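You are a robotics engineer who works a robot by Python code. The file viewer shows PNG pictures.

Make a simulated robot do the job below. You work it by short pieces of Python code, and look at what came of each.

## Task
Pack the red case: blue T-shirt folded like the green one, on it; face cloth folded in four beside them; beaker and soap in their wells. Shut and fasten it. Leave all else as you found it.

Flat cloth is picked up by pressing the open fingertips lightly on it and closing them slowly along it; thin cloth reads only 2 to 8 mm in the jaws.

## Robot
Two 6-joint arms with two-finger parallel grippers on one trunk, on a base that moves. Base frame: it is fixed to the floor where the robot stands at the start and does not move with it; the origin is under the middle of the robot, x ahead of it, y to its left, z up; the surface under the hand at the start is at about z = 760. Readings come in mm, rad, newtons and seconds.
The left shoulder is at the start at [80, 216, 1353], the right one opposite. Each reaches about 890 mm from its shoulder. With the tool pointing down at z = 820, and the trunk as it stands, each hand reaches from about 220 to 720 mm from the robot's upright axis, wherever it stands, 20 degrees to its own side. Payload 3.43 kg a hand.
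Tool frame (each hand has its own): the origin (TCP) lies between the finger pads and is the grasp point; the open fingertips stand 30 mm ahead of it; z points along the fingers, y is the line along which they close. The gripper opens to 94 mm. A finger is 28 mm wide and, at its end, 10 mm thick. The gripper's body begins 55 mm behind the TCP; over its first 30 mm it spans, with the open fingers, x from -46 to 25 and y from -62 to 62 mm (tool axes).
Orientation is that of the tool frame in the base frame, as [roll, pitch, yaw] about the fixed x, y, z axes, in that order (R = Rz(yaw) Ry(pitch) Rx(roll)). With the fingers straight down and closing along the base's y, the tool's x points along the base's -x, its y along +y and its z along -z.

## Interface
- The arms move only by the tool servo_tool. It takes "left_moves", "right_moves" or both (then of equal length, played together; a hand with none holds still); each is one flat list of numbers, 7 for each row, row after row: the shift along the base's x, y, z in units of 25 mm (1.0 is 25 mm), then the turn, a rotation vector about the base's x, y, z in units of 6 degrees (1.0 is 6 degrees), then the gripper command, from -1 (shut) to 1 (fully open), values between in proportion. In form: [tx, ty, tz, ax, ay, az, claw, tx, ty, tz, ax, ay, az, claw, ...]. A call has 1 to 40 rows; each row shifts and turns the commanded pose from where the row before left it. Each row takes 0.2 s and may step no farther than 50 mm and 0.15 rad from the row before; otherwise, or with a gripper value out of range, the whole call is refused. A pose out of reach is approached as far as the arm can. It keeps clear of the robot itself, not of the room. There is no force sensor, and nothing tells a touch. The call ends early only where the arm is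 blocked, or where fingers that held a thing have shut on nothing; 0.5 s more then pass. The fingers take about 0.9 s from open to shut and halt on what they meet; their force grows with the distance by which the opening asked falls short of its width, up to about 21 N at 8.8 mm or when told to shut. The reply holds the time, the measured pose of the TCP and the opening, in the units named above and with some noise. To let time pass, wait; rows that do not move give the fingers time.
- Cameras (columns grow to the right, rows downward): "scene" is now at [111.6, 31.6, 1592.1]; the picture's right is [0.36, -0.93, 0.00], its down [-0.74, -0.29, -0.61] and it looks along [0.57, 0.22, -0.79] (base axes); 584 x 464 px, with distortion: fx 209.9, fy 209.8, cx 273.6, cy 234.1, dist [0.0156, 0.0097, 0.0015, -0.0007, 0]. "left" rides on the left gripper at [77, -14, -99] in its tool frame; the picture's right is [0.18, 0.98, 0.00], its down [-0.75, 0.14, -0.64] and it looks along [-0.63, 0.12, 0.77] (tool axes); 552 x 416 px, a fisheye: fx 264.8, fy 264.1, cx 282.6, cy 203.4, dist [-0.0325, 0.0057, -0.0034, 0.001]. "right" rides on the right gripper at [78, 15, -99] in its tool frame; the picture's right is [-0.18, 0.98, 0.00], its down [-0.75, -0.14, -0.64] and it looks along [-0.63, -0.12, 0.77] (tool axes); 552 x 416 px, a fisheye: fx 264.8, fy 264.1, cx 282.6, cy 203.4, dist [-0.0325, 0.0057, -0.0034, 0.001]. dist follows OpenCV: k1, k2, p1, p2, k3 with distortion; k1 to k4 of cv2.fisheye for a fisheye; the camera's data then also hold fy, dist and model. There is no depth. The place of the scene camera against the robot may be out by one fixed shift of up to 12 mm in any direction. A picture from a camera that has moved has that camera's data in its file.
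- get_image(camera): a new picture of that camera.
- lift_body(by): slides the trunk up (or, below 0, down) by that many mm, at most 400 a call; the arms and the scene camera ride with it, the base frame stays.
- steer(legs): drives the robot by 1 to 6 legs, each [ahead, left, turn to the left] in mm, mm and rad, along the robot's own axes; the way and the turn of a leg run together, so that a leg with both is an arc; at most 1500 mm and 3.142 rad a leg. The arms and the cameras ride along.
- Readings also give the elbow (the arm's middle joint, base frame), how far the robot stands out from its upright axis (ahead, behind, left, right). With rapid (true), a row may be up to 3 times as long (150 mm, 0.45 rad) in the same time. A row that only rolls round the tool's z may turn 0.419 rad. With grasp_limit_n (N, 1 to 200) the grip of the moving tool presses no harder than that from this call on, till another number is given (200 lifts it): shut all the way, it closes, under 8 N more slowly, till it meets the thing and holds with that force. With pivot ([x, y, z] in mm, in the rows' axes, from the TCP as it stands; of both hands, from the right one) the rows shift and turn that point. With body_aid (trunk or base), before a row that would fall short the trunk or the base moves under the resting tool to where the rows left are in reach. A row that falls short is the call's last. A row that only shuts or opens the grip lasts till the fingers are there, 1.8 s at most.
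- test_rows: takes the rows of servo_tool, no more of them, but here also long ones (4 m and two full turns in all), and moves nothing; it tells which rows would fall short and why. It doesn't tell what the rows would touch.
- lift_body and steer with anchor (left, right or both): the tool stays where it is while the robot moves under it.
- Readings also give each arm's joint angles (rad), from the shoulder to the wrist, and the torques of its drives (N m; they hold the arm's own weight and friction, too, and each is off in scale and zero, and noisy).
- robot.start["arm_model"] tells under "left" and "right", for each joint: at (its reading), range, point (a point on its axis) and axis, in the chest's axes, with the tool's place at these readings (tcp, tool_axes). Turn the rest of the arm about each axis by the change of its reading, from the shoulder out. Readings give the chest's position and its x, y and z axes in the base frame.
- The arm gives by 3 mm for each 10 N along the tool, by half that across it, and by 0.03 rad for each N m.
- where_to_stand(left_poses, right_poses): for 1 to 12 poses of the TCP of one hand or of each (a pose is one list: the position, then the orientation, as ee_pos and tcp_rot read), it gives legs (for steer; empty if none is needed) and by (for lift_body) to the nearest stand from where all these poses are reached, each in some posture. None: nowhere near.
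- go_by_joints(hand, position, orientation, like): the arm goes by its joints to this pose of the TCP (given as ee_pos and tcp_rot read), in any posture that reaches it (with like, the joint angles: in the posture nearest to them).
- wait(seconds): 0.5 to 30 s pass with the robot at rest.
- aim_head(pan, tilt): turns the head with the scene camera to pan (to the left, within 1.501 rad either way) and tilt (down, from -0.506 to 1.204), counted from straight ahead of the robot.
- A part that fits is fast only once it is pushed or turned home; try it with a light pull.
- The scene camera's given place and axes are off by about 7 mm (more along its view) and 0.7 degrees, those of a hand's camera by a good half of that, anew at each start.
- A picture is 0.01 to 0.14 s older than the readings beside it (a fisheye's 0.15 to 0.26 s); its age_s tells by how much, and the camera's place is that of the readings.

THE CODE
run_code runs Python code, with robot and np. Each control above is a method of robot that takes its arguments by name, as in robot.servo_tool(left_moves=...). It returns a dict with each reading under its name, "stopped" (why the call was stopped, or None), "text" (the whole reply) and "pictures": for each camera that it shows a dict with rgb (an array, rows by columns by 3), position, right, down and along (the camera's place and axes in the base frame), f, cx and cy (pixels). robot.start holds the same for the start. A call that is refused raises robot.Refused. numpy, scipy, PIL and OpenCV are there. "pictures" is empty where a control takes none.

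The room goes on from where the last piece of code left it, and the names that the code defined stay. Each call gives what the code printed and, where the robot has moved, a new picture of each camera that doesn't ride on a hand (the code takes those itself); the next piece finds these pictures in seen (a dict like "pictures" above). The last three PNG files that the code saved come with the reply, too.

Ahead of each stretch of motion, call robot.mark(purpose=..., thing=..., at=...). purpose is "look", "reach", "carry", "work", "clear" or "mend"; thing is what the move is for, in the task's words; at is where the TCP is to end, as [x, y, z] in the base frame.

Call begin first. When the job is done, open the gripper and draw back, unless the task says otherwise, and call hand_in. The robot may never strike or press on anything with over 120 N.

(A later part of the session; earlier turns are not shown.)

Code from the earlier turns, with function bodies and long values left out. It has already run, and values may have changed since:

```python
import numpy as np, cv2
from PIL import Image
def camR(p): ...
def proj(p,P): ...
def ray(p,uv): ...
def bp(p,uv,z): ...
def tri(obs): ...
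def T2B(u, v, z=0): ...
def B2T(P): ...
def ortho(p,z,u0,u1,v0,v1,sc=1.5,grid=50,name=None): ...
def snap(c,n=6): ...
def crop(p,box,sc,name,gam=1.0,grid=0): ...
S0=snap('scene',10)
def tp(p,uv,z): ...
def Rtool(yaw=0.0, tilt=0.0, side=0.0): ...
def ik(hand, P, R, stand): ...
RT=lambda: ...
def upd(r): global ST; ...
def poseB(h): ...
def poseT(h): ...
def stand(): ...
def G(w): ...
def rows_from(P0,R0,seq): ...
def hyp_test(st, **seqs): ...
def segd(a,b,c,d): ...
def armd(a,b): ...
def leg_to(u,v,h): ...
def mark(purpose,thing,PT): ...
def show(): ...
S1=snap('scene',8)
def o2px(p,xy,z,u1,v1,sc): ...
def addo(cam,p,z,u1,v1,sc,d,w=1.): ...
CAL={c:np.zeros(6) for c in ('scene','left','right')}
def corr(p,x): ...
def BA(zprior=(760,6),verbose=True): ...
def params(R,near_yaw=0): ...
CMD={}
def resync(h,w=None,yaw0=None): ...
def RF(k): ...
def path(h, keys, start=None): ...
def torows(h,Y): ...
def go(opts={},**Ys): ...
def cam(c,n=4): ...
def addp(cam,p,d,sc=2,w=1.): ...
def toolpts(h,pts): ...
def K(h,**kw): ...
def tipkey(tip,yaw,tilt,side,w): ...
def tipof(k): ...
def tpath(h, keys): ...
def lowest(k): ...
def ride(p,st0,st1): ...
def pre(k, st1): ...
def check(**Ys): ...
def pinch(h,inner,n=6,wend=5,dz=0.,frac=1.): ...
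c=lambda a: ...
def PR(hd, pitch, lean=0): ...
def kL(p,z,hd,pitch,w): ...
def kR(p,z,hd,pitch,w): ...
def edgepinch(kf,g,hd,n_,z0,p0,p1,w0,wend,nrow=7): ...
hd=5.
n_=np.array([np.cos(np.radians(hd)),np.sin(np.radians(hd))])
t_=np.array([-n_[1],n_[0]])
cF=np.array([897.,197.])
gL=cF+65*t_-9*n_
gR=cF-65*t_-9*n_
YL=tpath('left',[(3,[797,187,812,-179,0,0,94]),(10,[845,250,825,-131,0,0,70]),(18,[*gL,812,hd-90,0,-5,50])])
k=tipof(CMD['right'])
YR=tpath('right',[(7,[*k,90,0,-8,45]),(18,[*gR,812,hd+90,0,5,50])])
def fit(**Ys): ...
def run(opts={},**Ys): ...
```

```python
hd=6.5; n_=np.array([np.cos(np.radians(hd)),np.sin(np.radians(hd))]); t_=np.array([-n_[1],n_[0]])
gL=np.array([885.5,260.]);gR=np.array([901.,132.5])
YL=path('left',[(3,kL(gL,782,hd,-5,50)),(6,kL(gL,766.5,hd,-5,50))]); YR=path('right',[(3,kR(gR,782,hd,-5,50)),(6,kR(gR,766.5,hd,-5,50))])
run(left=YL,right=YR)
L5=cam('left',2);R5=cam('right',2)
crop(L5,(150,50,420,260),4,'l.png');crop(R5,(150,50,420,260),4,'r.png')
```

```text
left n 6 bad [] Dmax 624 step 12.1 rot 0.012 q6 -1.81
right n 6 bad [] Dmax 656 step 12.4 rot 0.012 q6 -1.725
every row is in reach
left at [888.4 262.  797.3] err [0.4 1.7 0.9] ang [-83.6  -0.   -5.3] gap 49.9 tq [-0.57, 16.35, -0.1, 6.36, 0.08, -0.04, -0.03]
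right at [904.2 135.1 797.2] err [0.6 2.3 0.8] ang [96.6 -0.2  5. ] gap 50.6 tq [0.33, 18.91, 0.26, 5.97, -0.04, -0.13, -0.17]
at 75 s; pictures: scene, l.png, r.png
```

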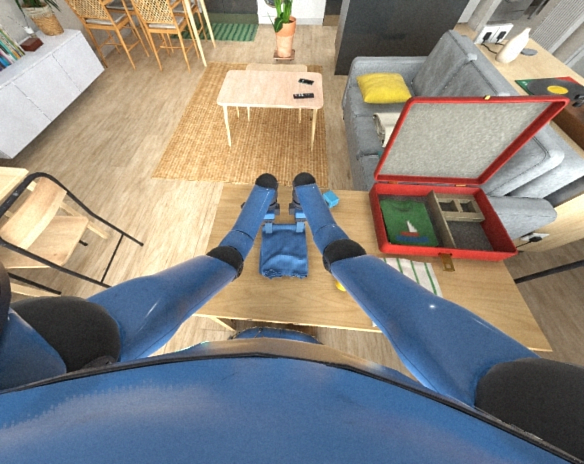

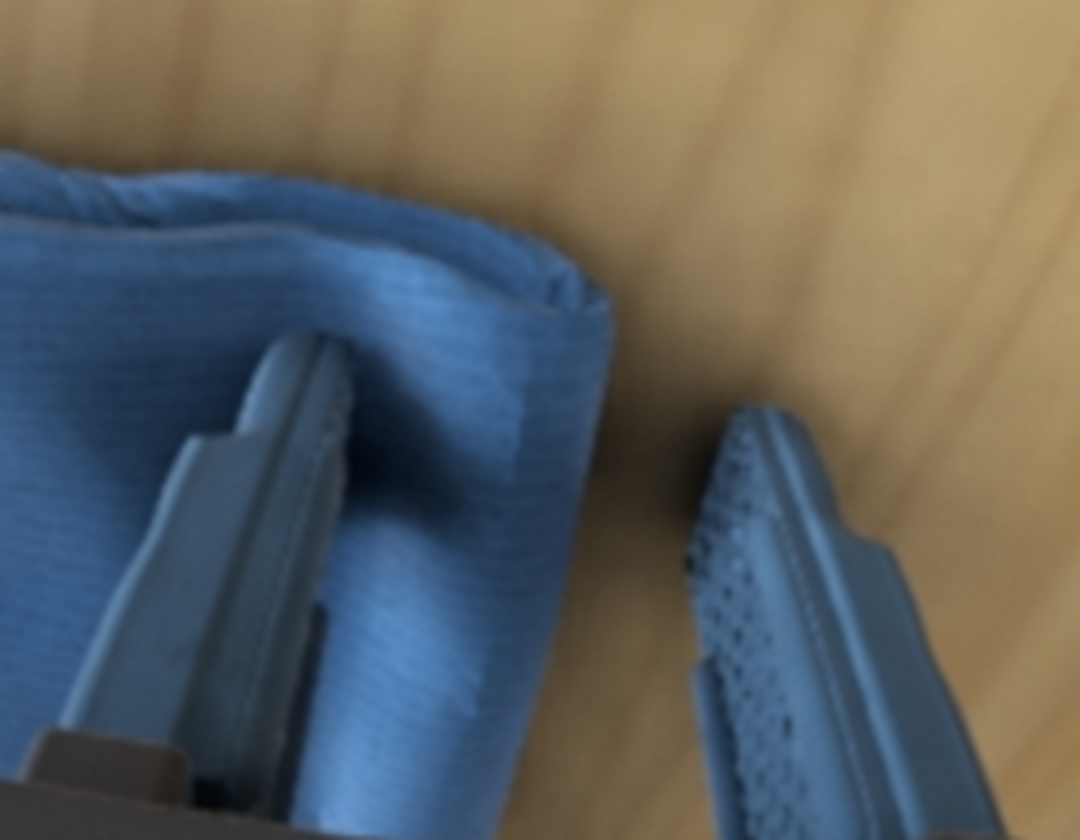

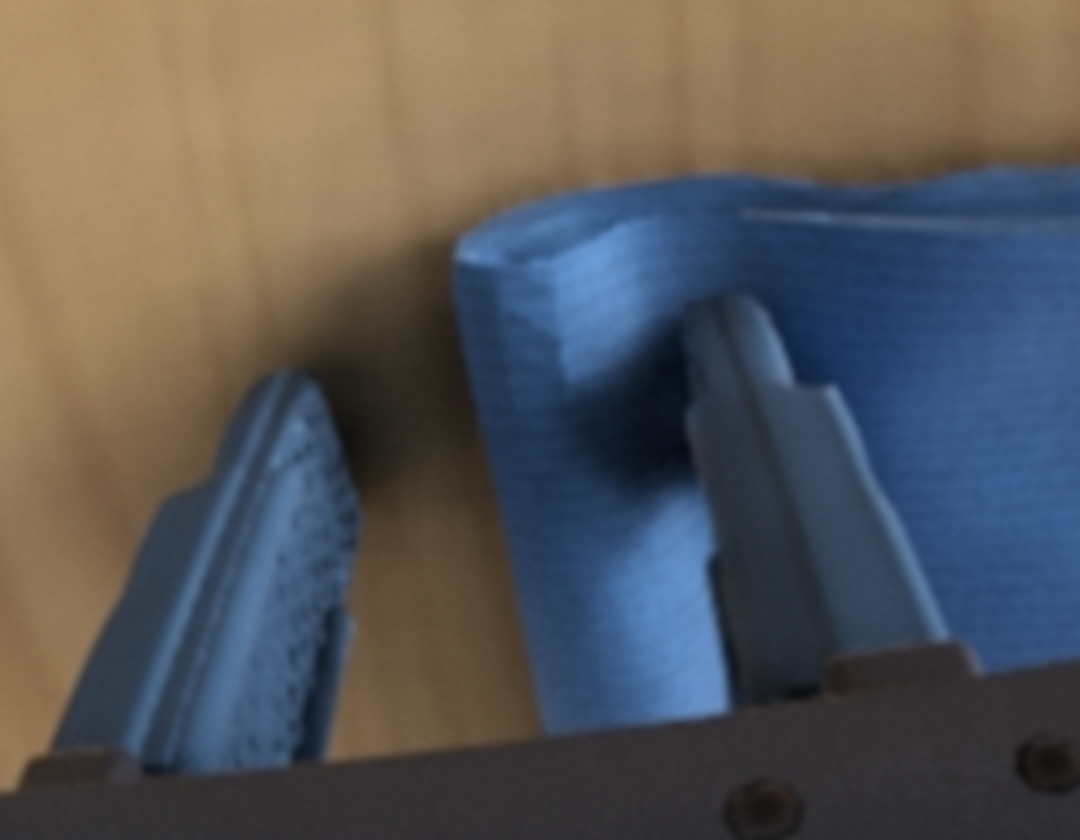

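```python
mark('reach','blue T-shirt',[875,197,797])
go(left=edgepinch(kL,gL,hd,-n_,766.5,-5,-5,50,10,8),right=edgepinch(kR,gR,hd,-n_,766.5,-5,-5,50,10,8))
L5=cam('left',2);R5=cam('right',2);S4=cam('scene',4)
crop(L5,(150,50,420,260),4,'l.png');crop(R5,(150,50,420,260),4,'r.png');ortho(S4,780,750,1180,-680,-150,2.5,name='s.png')
```

```text
left at [869.4 258.6 799.9] err [1.1 0.6 3. ] ang [-83.5   0.1  -5. ] gap 8.1 tq [0.02, 12.4, 0.1, 5.32, -0.3, -0.62, -0.03]
right at [884.7 132.5 798.9] err [0.9 1.9 2. ] ang [96.4 -0.1  4.9] gap 9.9 tq [0.52, 16.34, -0.11, 5.55, 0.05, -0.41, -0.07]
at 78 s; pictures: scene, l.png, r.png, s.png
```

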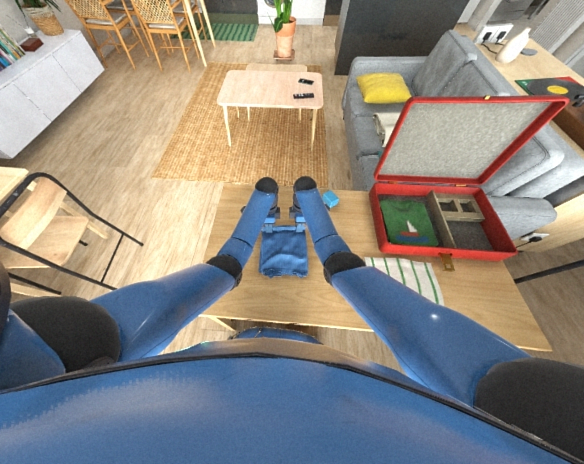

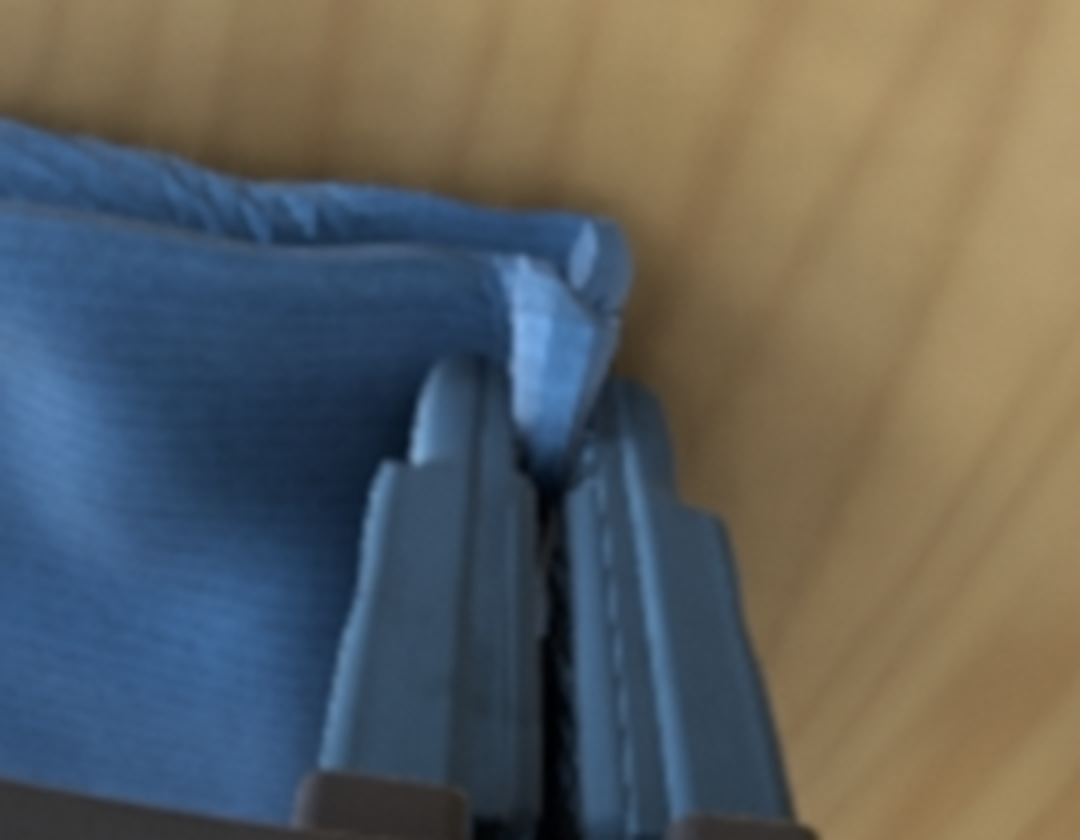

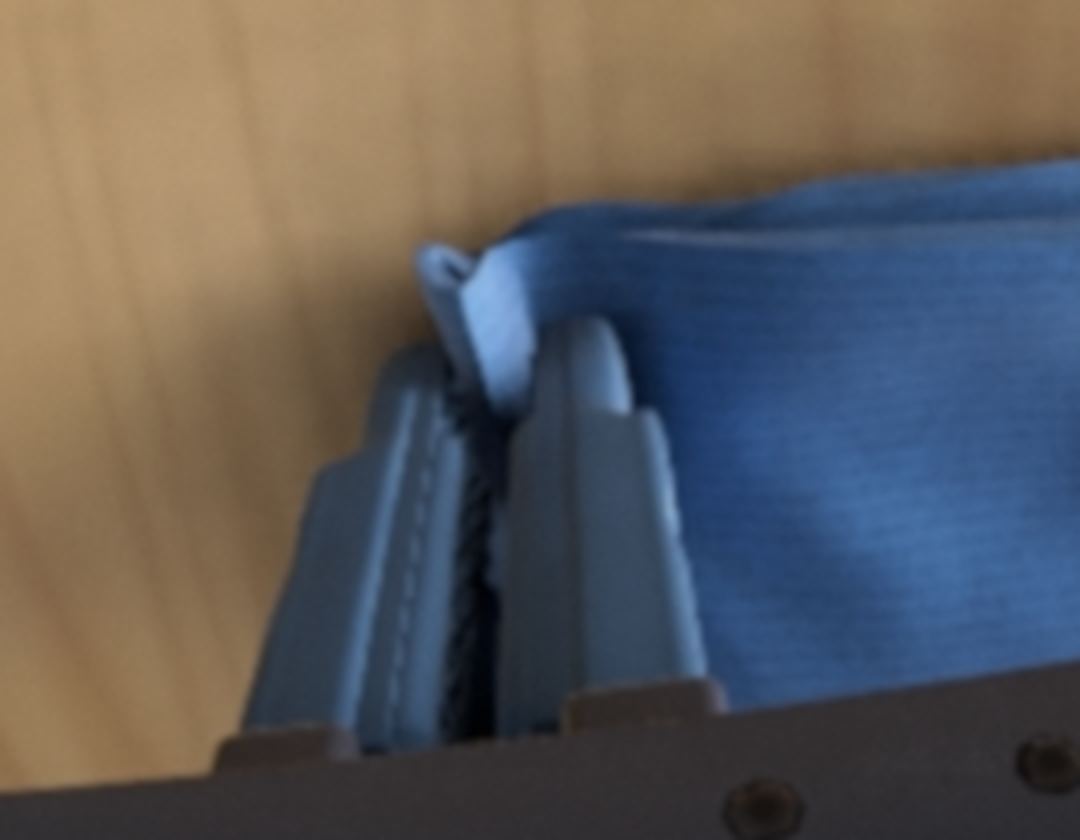

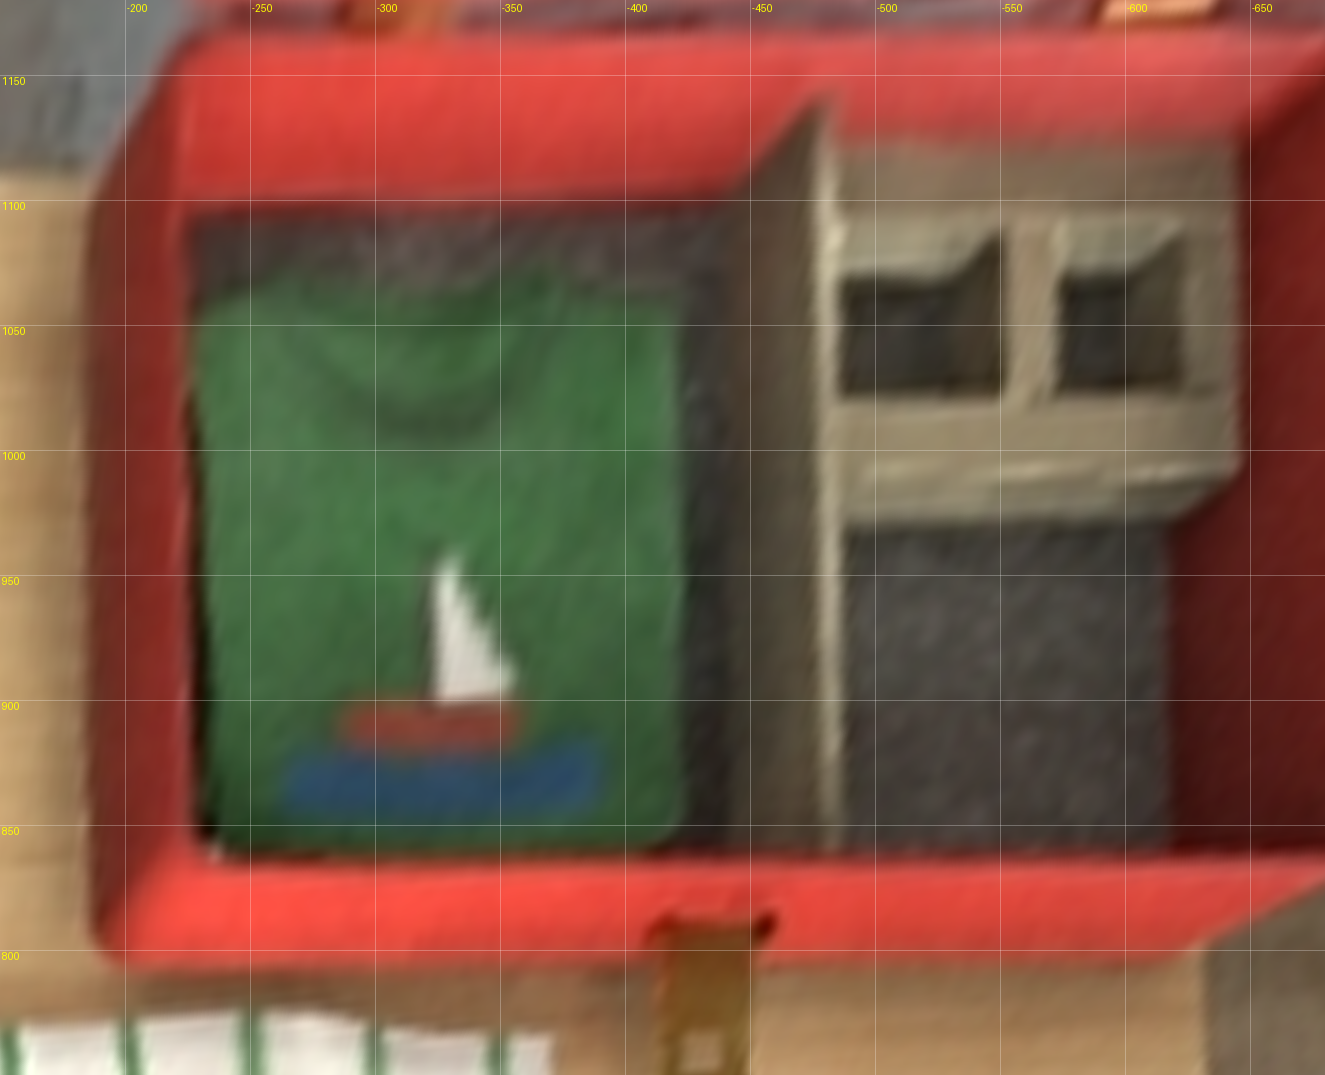

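```python
sL=tipof(CMD['left']);sR=tipof(CMD['right']); half=np.linalg.norm(sL[:2]-sR[:2])/2; c0=(sL[:2]+sR[:2])/2; print(half,c0)
def two(keys):
    # keys: (row,cu,cv,z,hd,pitch,w)
    out={}
    k0={h:CMD[h] for h in CMD}; tl=tipof(k0['left']);tr=tipof(k0['right']); hf=np.linalg.norm(tl[:2]-tr[:2])/2
    d=tl[:2]-tr[:2]; h0=np.degrees(np.arctan2(-d[0],d[1]))
    st=np.array([*((tl+tr)/2),h0,k0['left'][5],0,k0['left'][6]])
    Y=path('left',[(k[0],[k[1],k[2],k[3],k[4],k[5],0,k[6]]) for k in keys],start=st)
    oL=k0['left'][3]-(h0-90); oR=k0['right'][3]-(h0+90); YL=[];YR=[]
    for i,y in enumerate(Y):
        t=np.array([-np.sin(np.radians(y[3])),np.cos(np.radians(y[3]))]); f=1-(i+1)/len(Y)
        YL.append(kL(y[:2]+hf*t,y[2],y[3]+oL*f,y[4],y[6])); YR.append(kR(y[:2]-hf*t,y[2],y[3]+oR*f,y[4],y[6]))
    return dict(left=np.array(YL),right=np.array(YR))
Ys=two([(3,c0[0],c0[1],800,6.5,-2,0),(10,878,190,910,4,12,0),(16,915,175,1010,1,23,0),(22,985,159,1078,-1.7,28,0)])
mark('carry','blue T-shirt',[868,-325,825])
if run(**Ys):
    L5=cam('left',2);R5=cam('right',2);S4=cam('scene',4)
    crop(L5,(0,0,552,416),2,'l.png');crop(R5,(0,0,552,416),2,'r.png');crop(S4,(210,90,370,250),6,'s.png',0.9,10)
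```

```text
64.21935066629061 [873.37856289 193.98593572]
left n 22 bad [] Dmax 603 step 20.6 rot 0.04 q6 -1.984
right n 22 bad [] Dmax 634 step 19.7 rot 0.04 q6 -1.961
every row is in reach
left at [ 973.1  225.  1103.4] err [ 0.3  1.4 -1.1] ang [-91.5  -0.1  27.5] gap 7.8 tq [-0.68, 19.41, -0.04, 7.22, -0.19, 0.53, -0.06]
right at [ 969.2   97.2 1104.4] err [ 0.2  2.  -0.1] ang [ 88.6  -0.  -28.3] gap 9.2 tq [0.07, 20.69, -0.08, 5.98, -0.38, 0.7, -0.05]
at 83 s; pictures: scene, l.png, r.png, s.png
```

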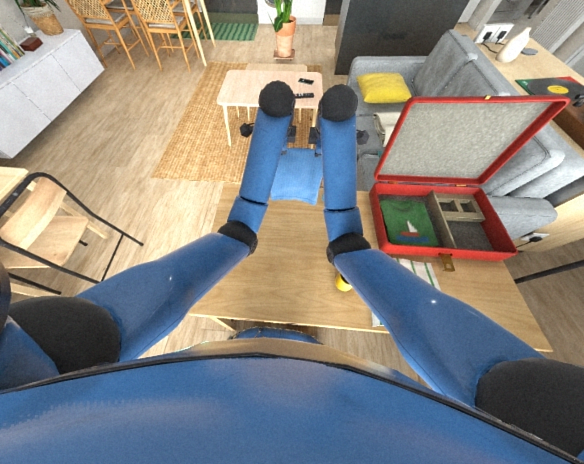

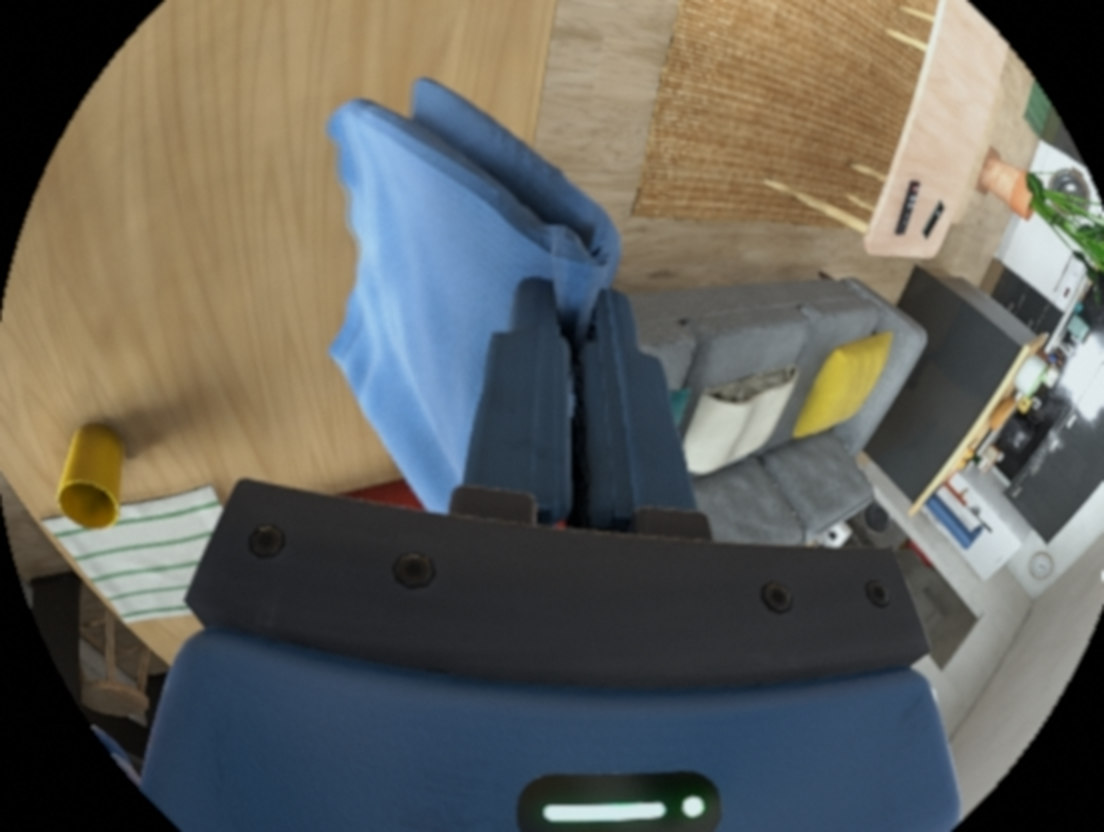

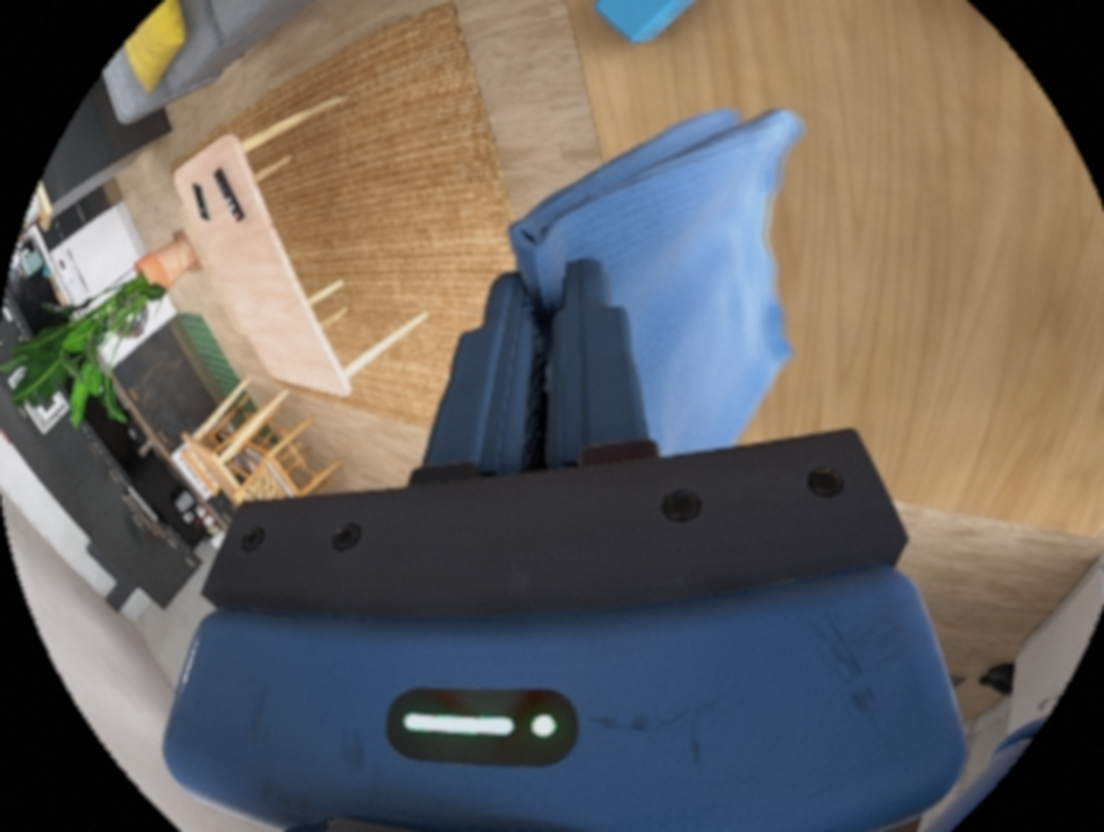

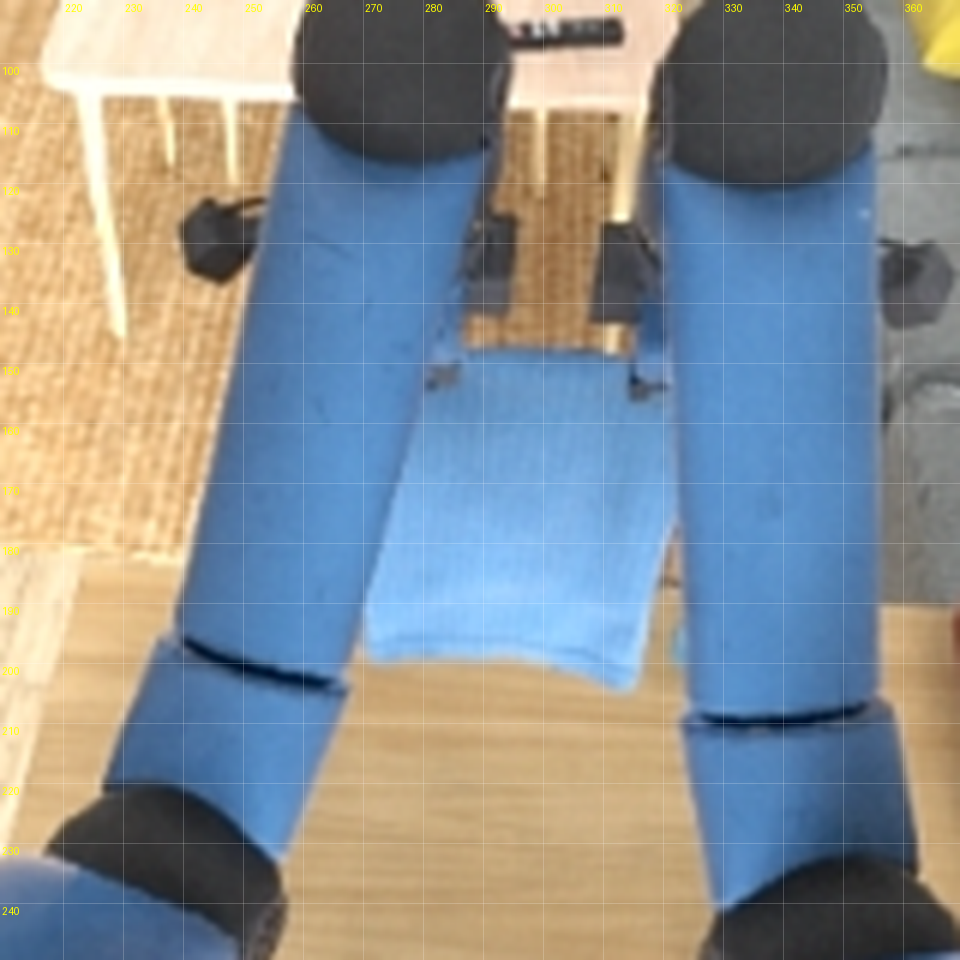

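```python
def tT(obs):
    X,e=tri(obs); return np.round(B2T(X),1),e
print(tT([(L5,(169,61)),(R5,(394,177)),(S4,(271,199.3))]))
print(tT([(L5,(166.5,177)),(R5,(398,61)),(S4,(314.5,204.3))]))
print([tp(L5,(209,41),z) for z in (870,890)],[tp(R5,(366,56),z) for z in (870,890)])
# case corners from the two early views
S0c=corr(S0,CAL['scene']);S1c=corr(S1,CAL['scene'])
print('rim FL',tT([(S0c,(312.5,216)),(S1c,(369.5,206.5))]),'rim FR',tT([(S0c,(405.3,215)),(S1c,(469,190))]))
print('rim RL',tT([(S0c,(306.5,176.5)),(S1c,(345.5,156.5))]),'rim RR',tT([(S0c,(384,175.5)),(S1c,(429,144))]))
print('stud',tT([(S0c,(360.7,109.7)),(S1c,(421.7,64.3))]),'hinges',tT([(S0c,(320.5,175)),(S1c,(360.5,152.7))]),tT([(S0c,(370,174.2)),(S1c,(413.7,145))]))
```

```text
(array([945.5, 249. , 877.5]), [4.8, 0.8, 5.3])
(array([937.5,  82.7, 873.4]), [0.5, 2.8, 2.9])
[array([993.6, 265.1, 870. ]), array([988.8, 267.3, 890. ])] [array([977.8,  80.6, 870. ]), array([973.2,  77.3, 890. ])]
rim FL (array([ 808. , -191.3,  828.2]), [2.4, 2.4]) rim FR (array([ 810.1, -636.5,  830.1]), [1.5, 1.5])
rim RL (array([1106.7, -190.8,  837. ]), [0.1, 0.1]) rim RR (array([1121. , -635.8,  827.9]), [0.1, 0.2])
stud (array([1181.6, -413.5, 1153.9]), [0.1, 0.1]) hinges (array([1118.5, -271.7,  837.3]), [0.4, 0.4]) (array([1127.1, -556.3,  831.8]), [1.4, 1.4])
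at 83 s; pictures: none, as the robot has not moved
```

```python
def resync2():
    for h in ('left','right'): resync(h)
upd(robot.steer(legs=[leg_to(324,-324,0.0)])); upd(robot.aim_head(pan=0.0,tilt=1.0)); show(); resync2()
L5=cam('left',2);R5=cam('right',2);S5=cam('scene',6)
crop(L5,(0,0,552,416),2,'l.png');crop(R5,(0,0,552,416),2,'r.png');crop(S5,(170,60,400,290),5,'s.png',0.9,10)
```

```text
t 87.8 stop None stand [ 3.23754e+02 -3.26467e+02 -2.00000e-03  1.31800e+03]
left [ 996.  -266.3 1103.5] z [ 0.463  0.002 -0.886] y [ 0.886 -0.001  0.463] gap 7.8 q [-0.302, 0.757, 0.0, 1.628, -0.15, -1.92, -1.353] tq [-0.54, 19.77, -0.04, 7.1, -0.16, 0.47, -0.06]
right [ 995.6 -394.4 1103.7] z [ 0.474  0.001 -0.881] y [-0.881 -0.002 -0.474] gap 9.2 q [-0.293, 0.747, 0.0, 1.644, -0.143, -1.913, -1.365] tq [0.77, 21.17, -0.45, 5.76, -0.42, 0.56, -0.09]
at 88 s; pictures: scene, l.png, r.png, s.png
```

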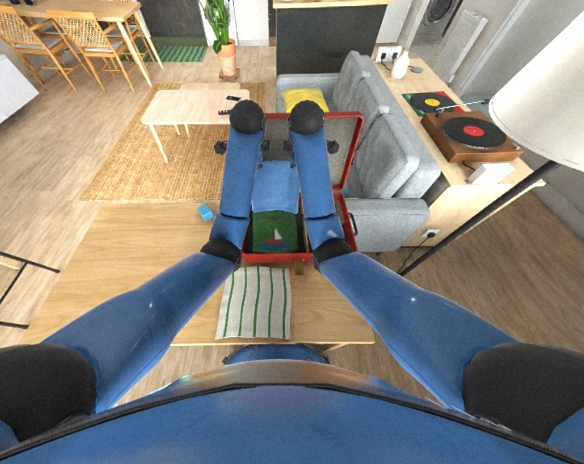

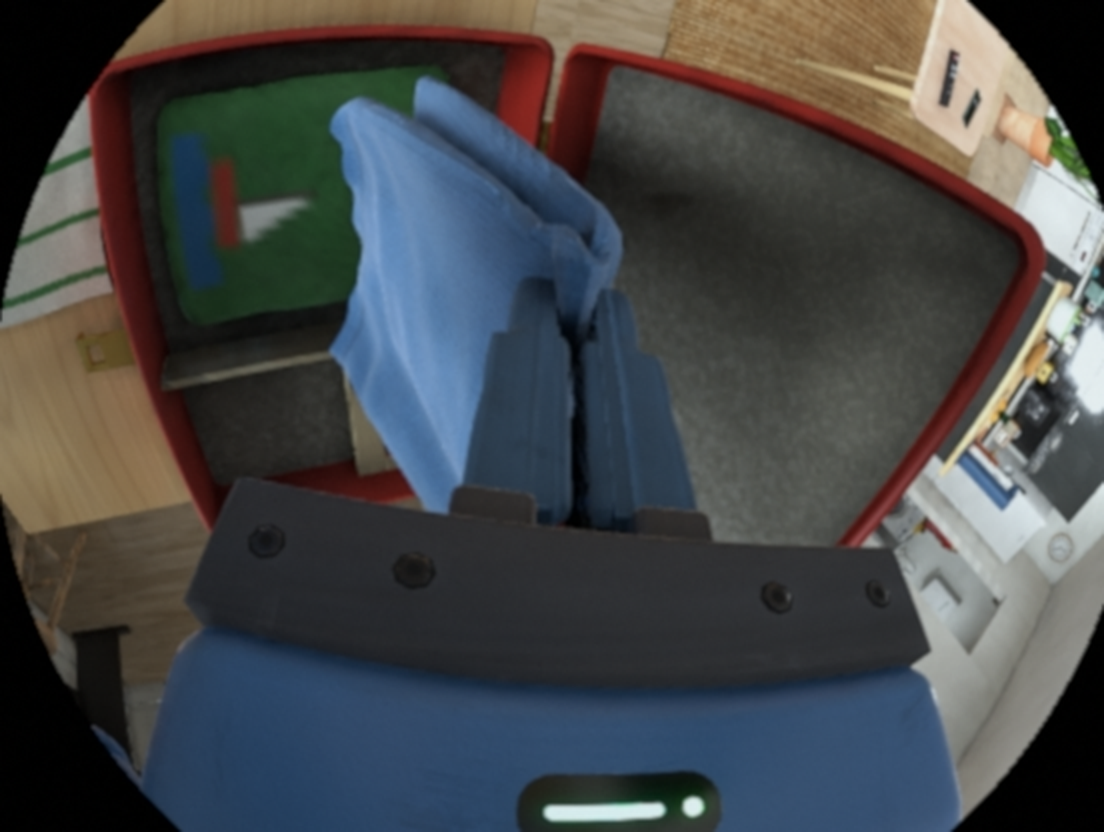

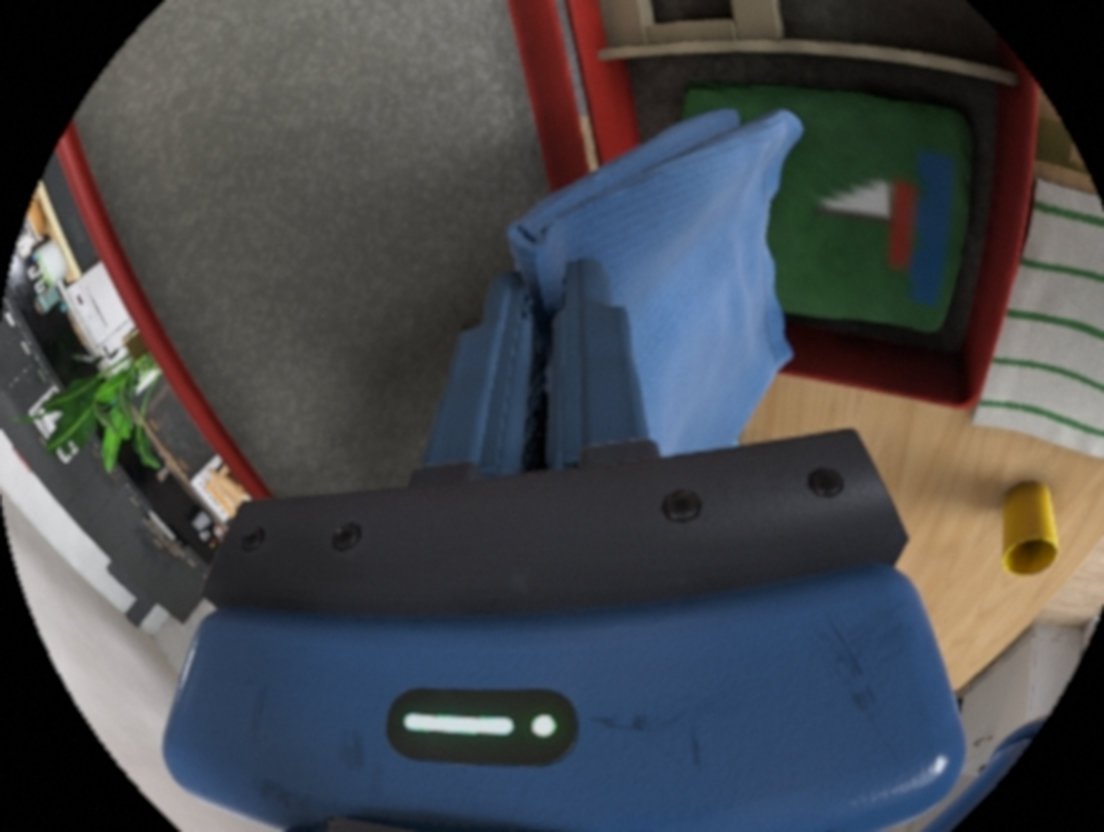

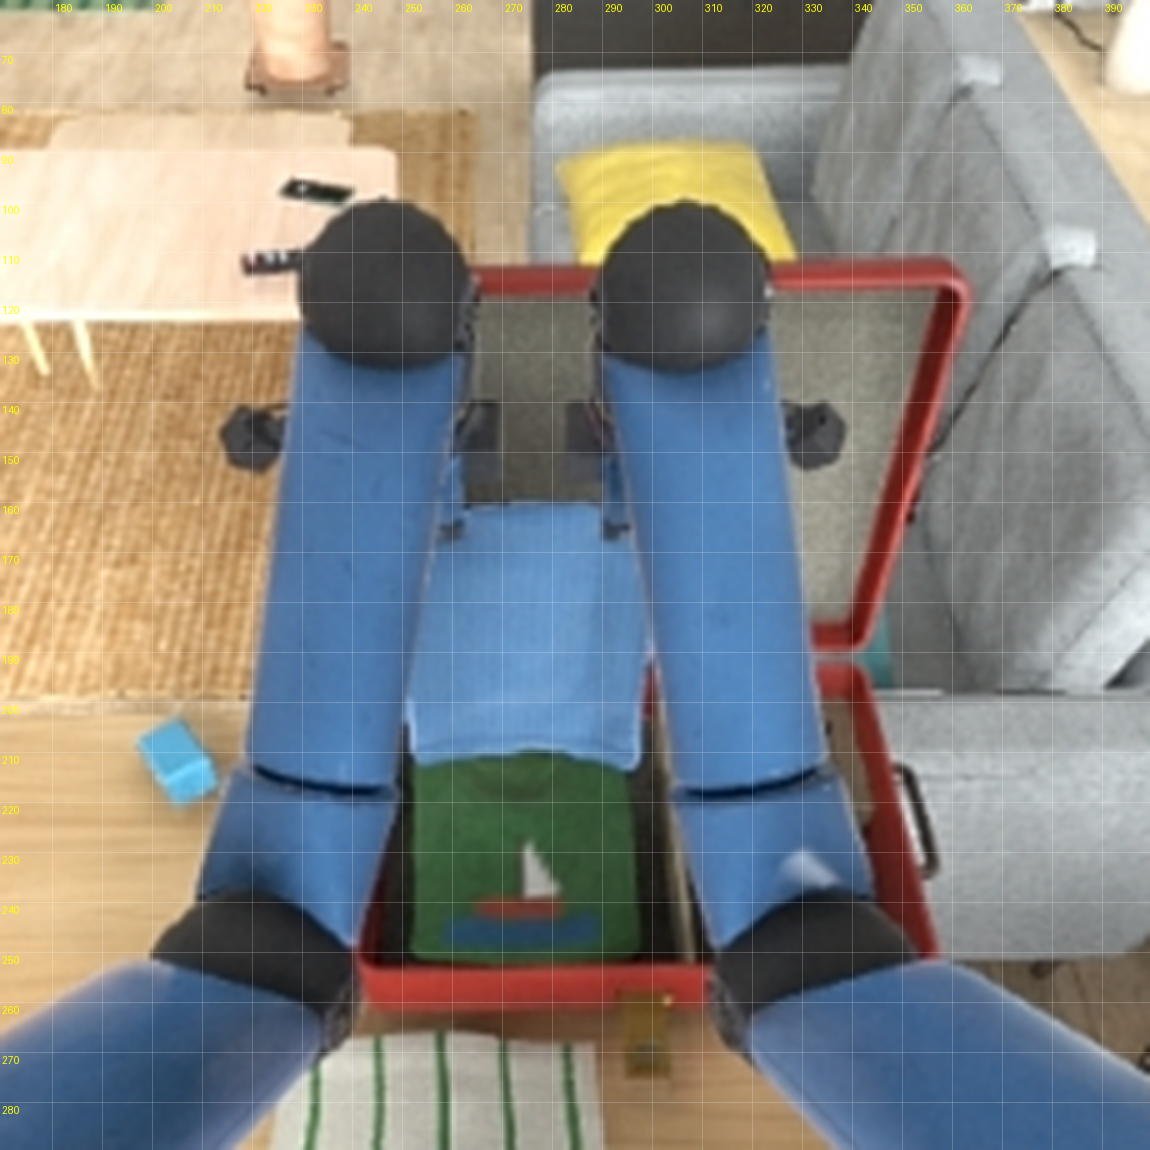

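```python
def row(imgs,name):
    W=Image.new('RGB',(sum(i.size[0] for i in imgs),max(i.size[1] for i in imgs))); x=0
    for i in imgs: W.paste(i,(x,0)); x+=i.size[0]
    W.save(name)
def gm(p,g):
    q=dict(p); q['rgb']=(255*(p['rgb']/255.)**g).astype(np.uint8); return q
row([ortho(gm(p,0.6),779,760,1160,-500,-160,1.6) for p in (L5,R5,S5)],'l.png')
row([ortho(gm(p,0.6),831,760,1160,-500,-160,1.6) for p in (L5,R5,S5)],'r.png')
```

```text
at 88 s; pictures: l.png, r.png
```

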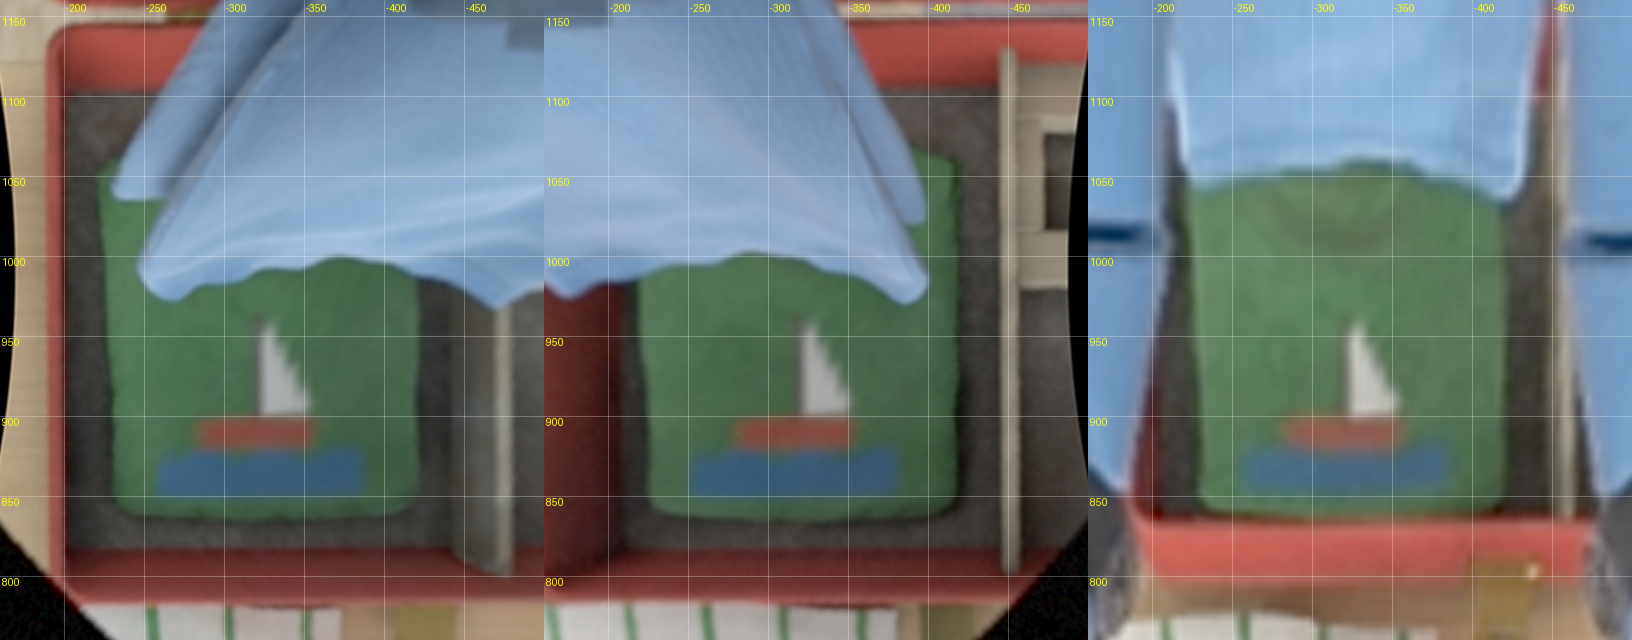

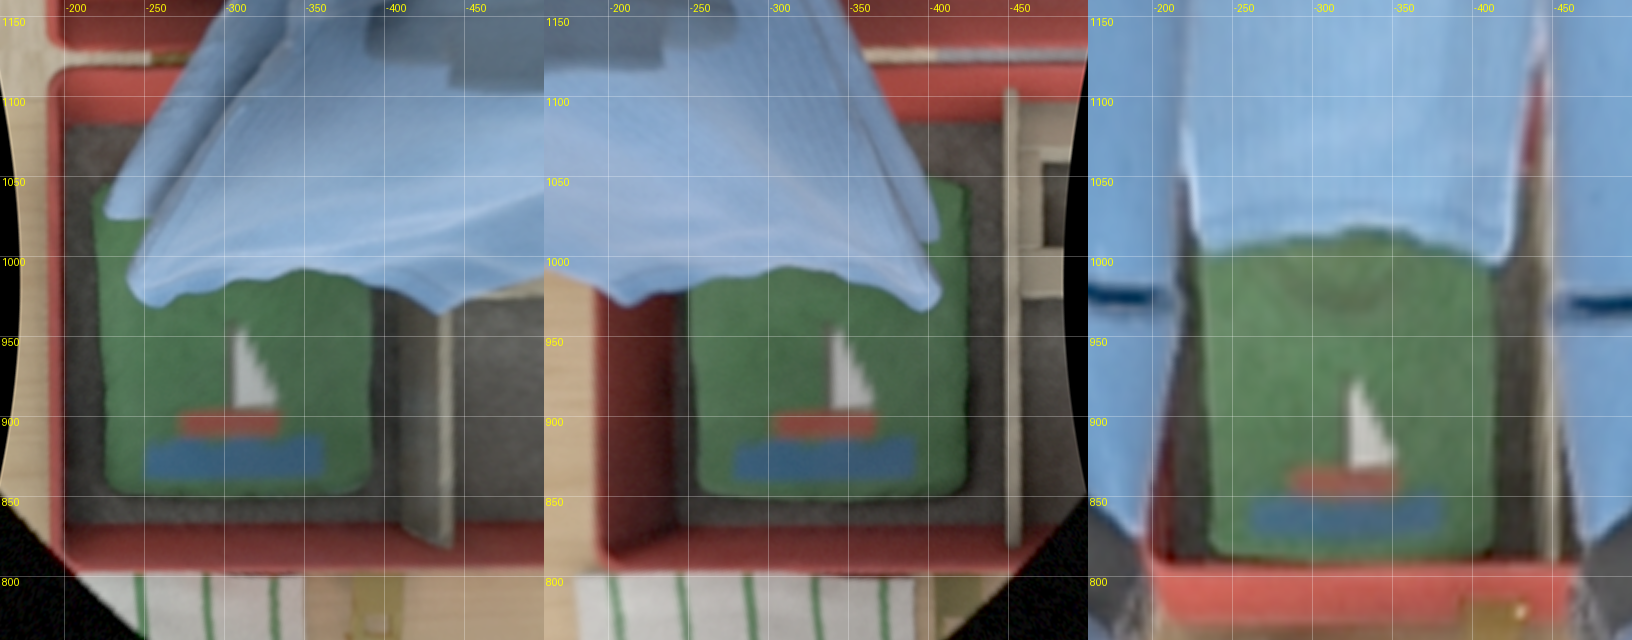

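```python
Ys=two([(5,1083,-328,1056,0,21,0),(9,1103,-327,1010,0,17,0),(11,1098,-327,985,0,16,0),(14,1058,-327,962,0,15,0),(17,1020,-326,930,0,15,0)])
if run(**Ys):
    L5=cam('left',2);R5=cam('right',2);S5=cam('scene',4)
    crop(gm(L5,.7),(0,0,552,416),2,'l.png');crop(gm(R5,.7),(0,0,552,416),2,'r.png');crop(S5,(200,130,360,290),6,'s.png',0.9,10)
```

```text
left n 17 bad [] Dmax 656 step 19.7 rot 0.027 q6 -1.9
right n 17 bad [] Dmax 657 step 19.7 rot 0.027 q6 -1.901
every row is in reach
left at [1011.9 -262.4  959.2] err [-0.3 -0.4  0.2] ang [-90.2  -0.1  15.1] gap 7.8 tq [-0.24, 20.72, -0.18, 7.85, -0.1, 0.18, -0.05]
right at [1012.2 -390.1  959.3] err [-0.  -0.1  0.3] ang [ 90.2   0.1 -15.1] gap 9.0 tq [0.87, 22.01, -0.09, 6.8, -0.14, 0.25, -0.14]
at 92 s; pictures: scene, l.png, r.png, s.png
```

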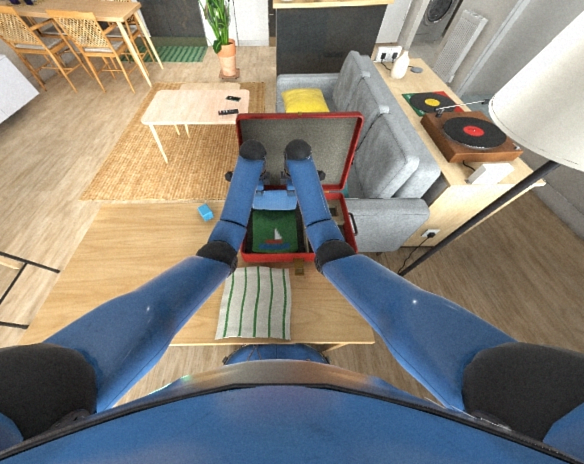

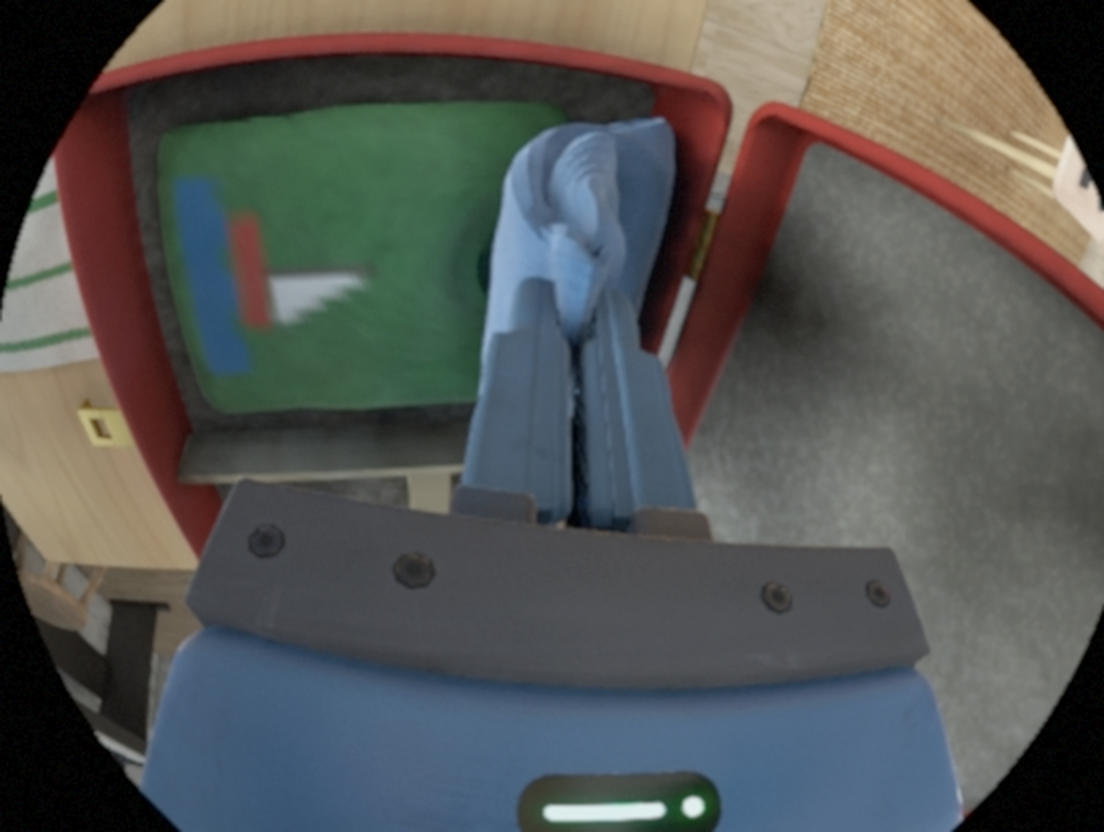

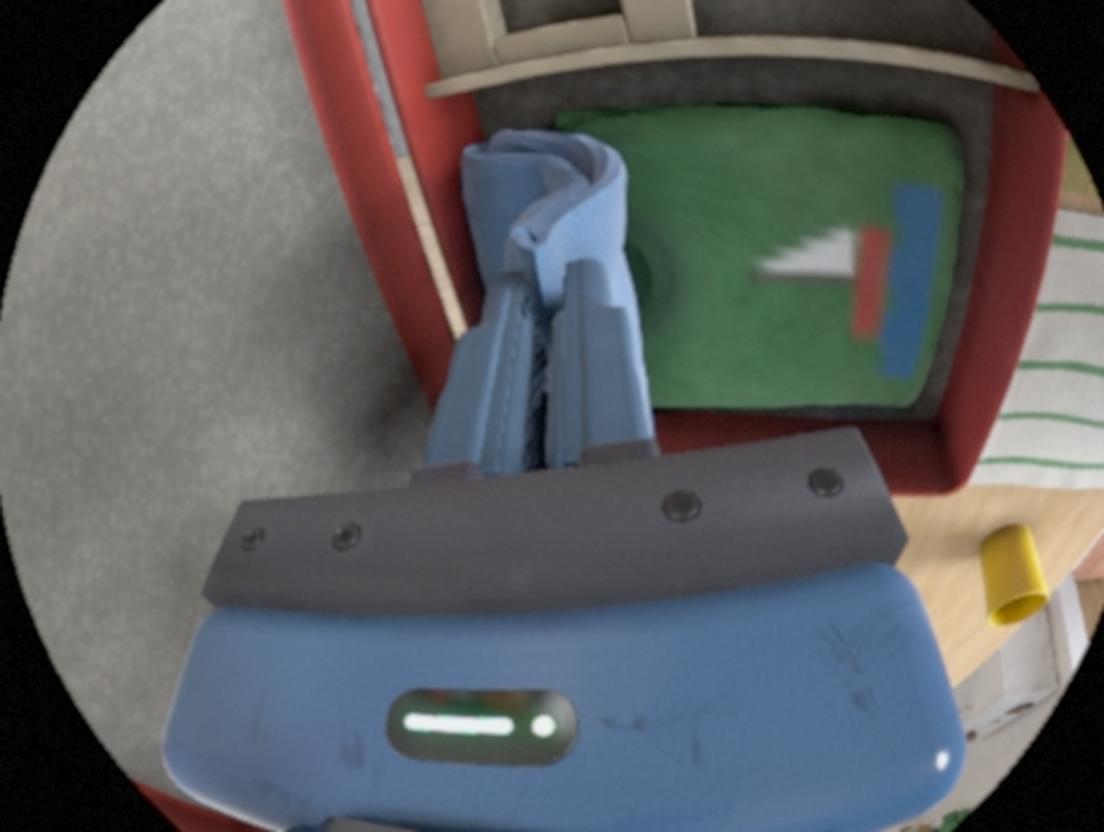

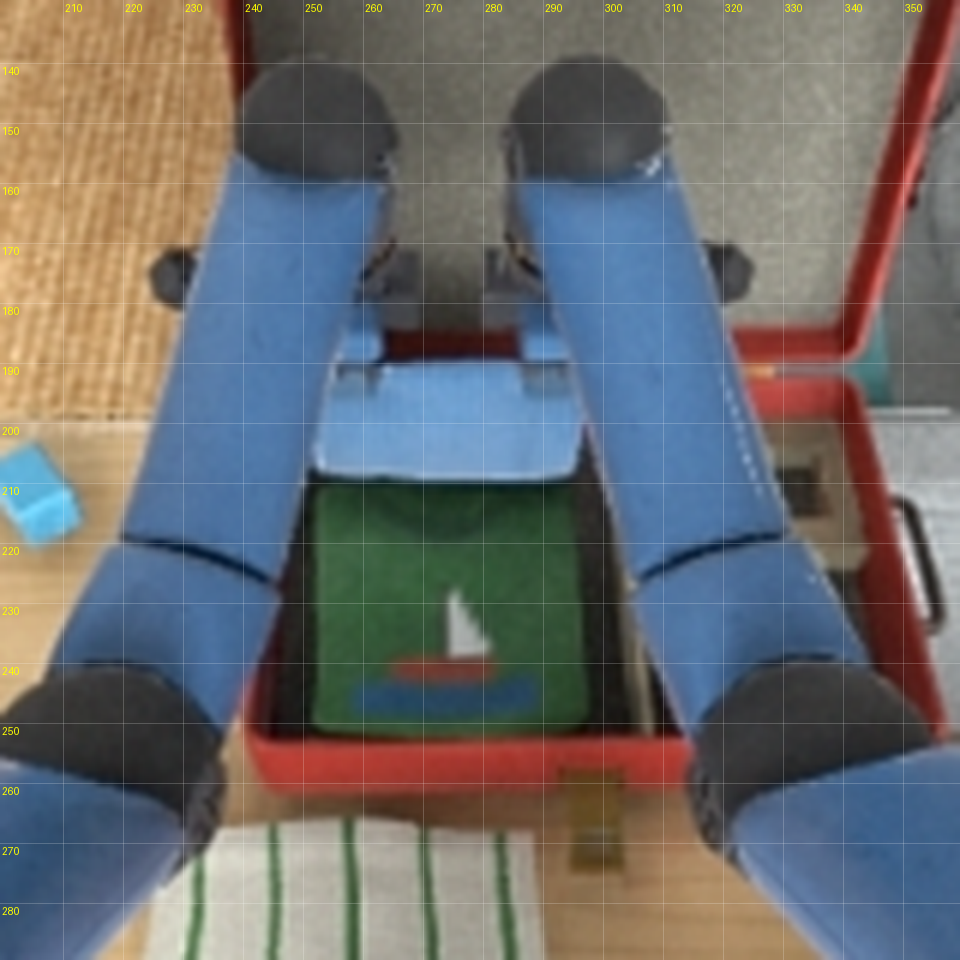

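```python
Ys=two([(4,982,-325,925,0,15,0),(9,938,-324,875,0,16,0)])
if run(**Ys):
    L5=cam('left',2);R5=cam('right',2);S5=cam('scene',4)
    crop(gm(L5,.7),(0,0,552,416),2,'l.png');crop(gm(R5,.7),(0,0,552,416),2,'r.png')
    row([ortho(gm(p,0.6),785,760,1160,-500,-160,1.6) for p in (L5,R5,S5)],'s.png')
```

```text
left n 9 bad [] Dmax 592 step 17.2 rot 0.005 q6 -1.788
right n 9 bad [] Dmax 593 step 17.2 rot 0.005 q6 -1.784
every row is in reach
left at [ 929.5 -259.8  903.6] err [-0.2  0.1 -0.2] ang [-90.1  -0.1  16.1] gap 7.8 tq [-0.78, 16.46, -0.14, 7.91, -0.16, 0.19, -0.03]
right at [ 929.9 -387.9  904.2] err [0.2 0.1 0.4] ang [ 90.3   0.2 -15.7] gap 9.0 tq [0.76, 17.58, 0.5, 7.26, -0.16, 0.11, -0.25]
at 94 s; pictures: scene, l.png, r.png, s.png
```

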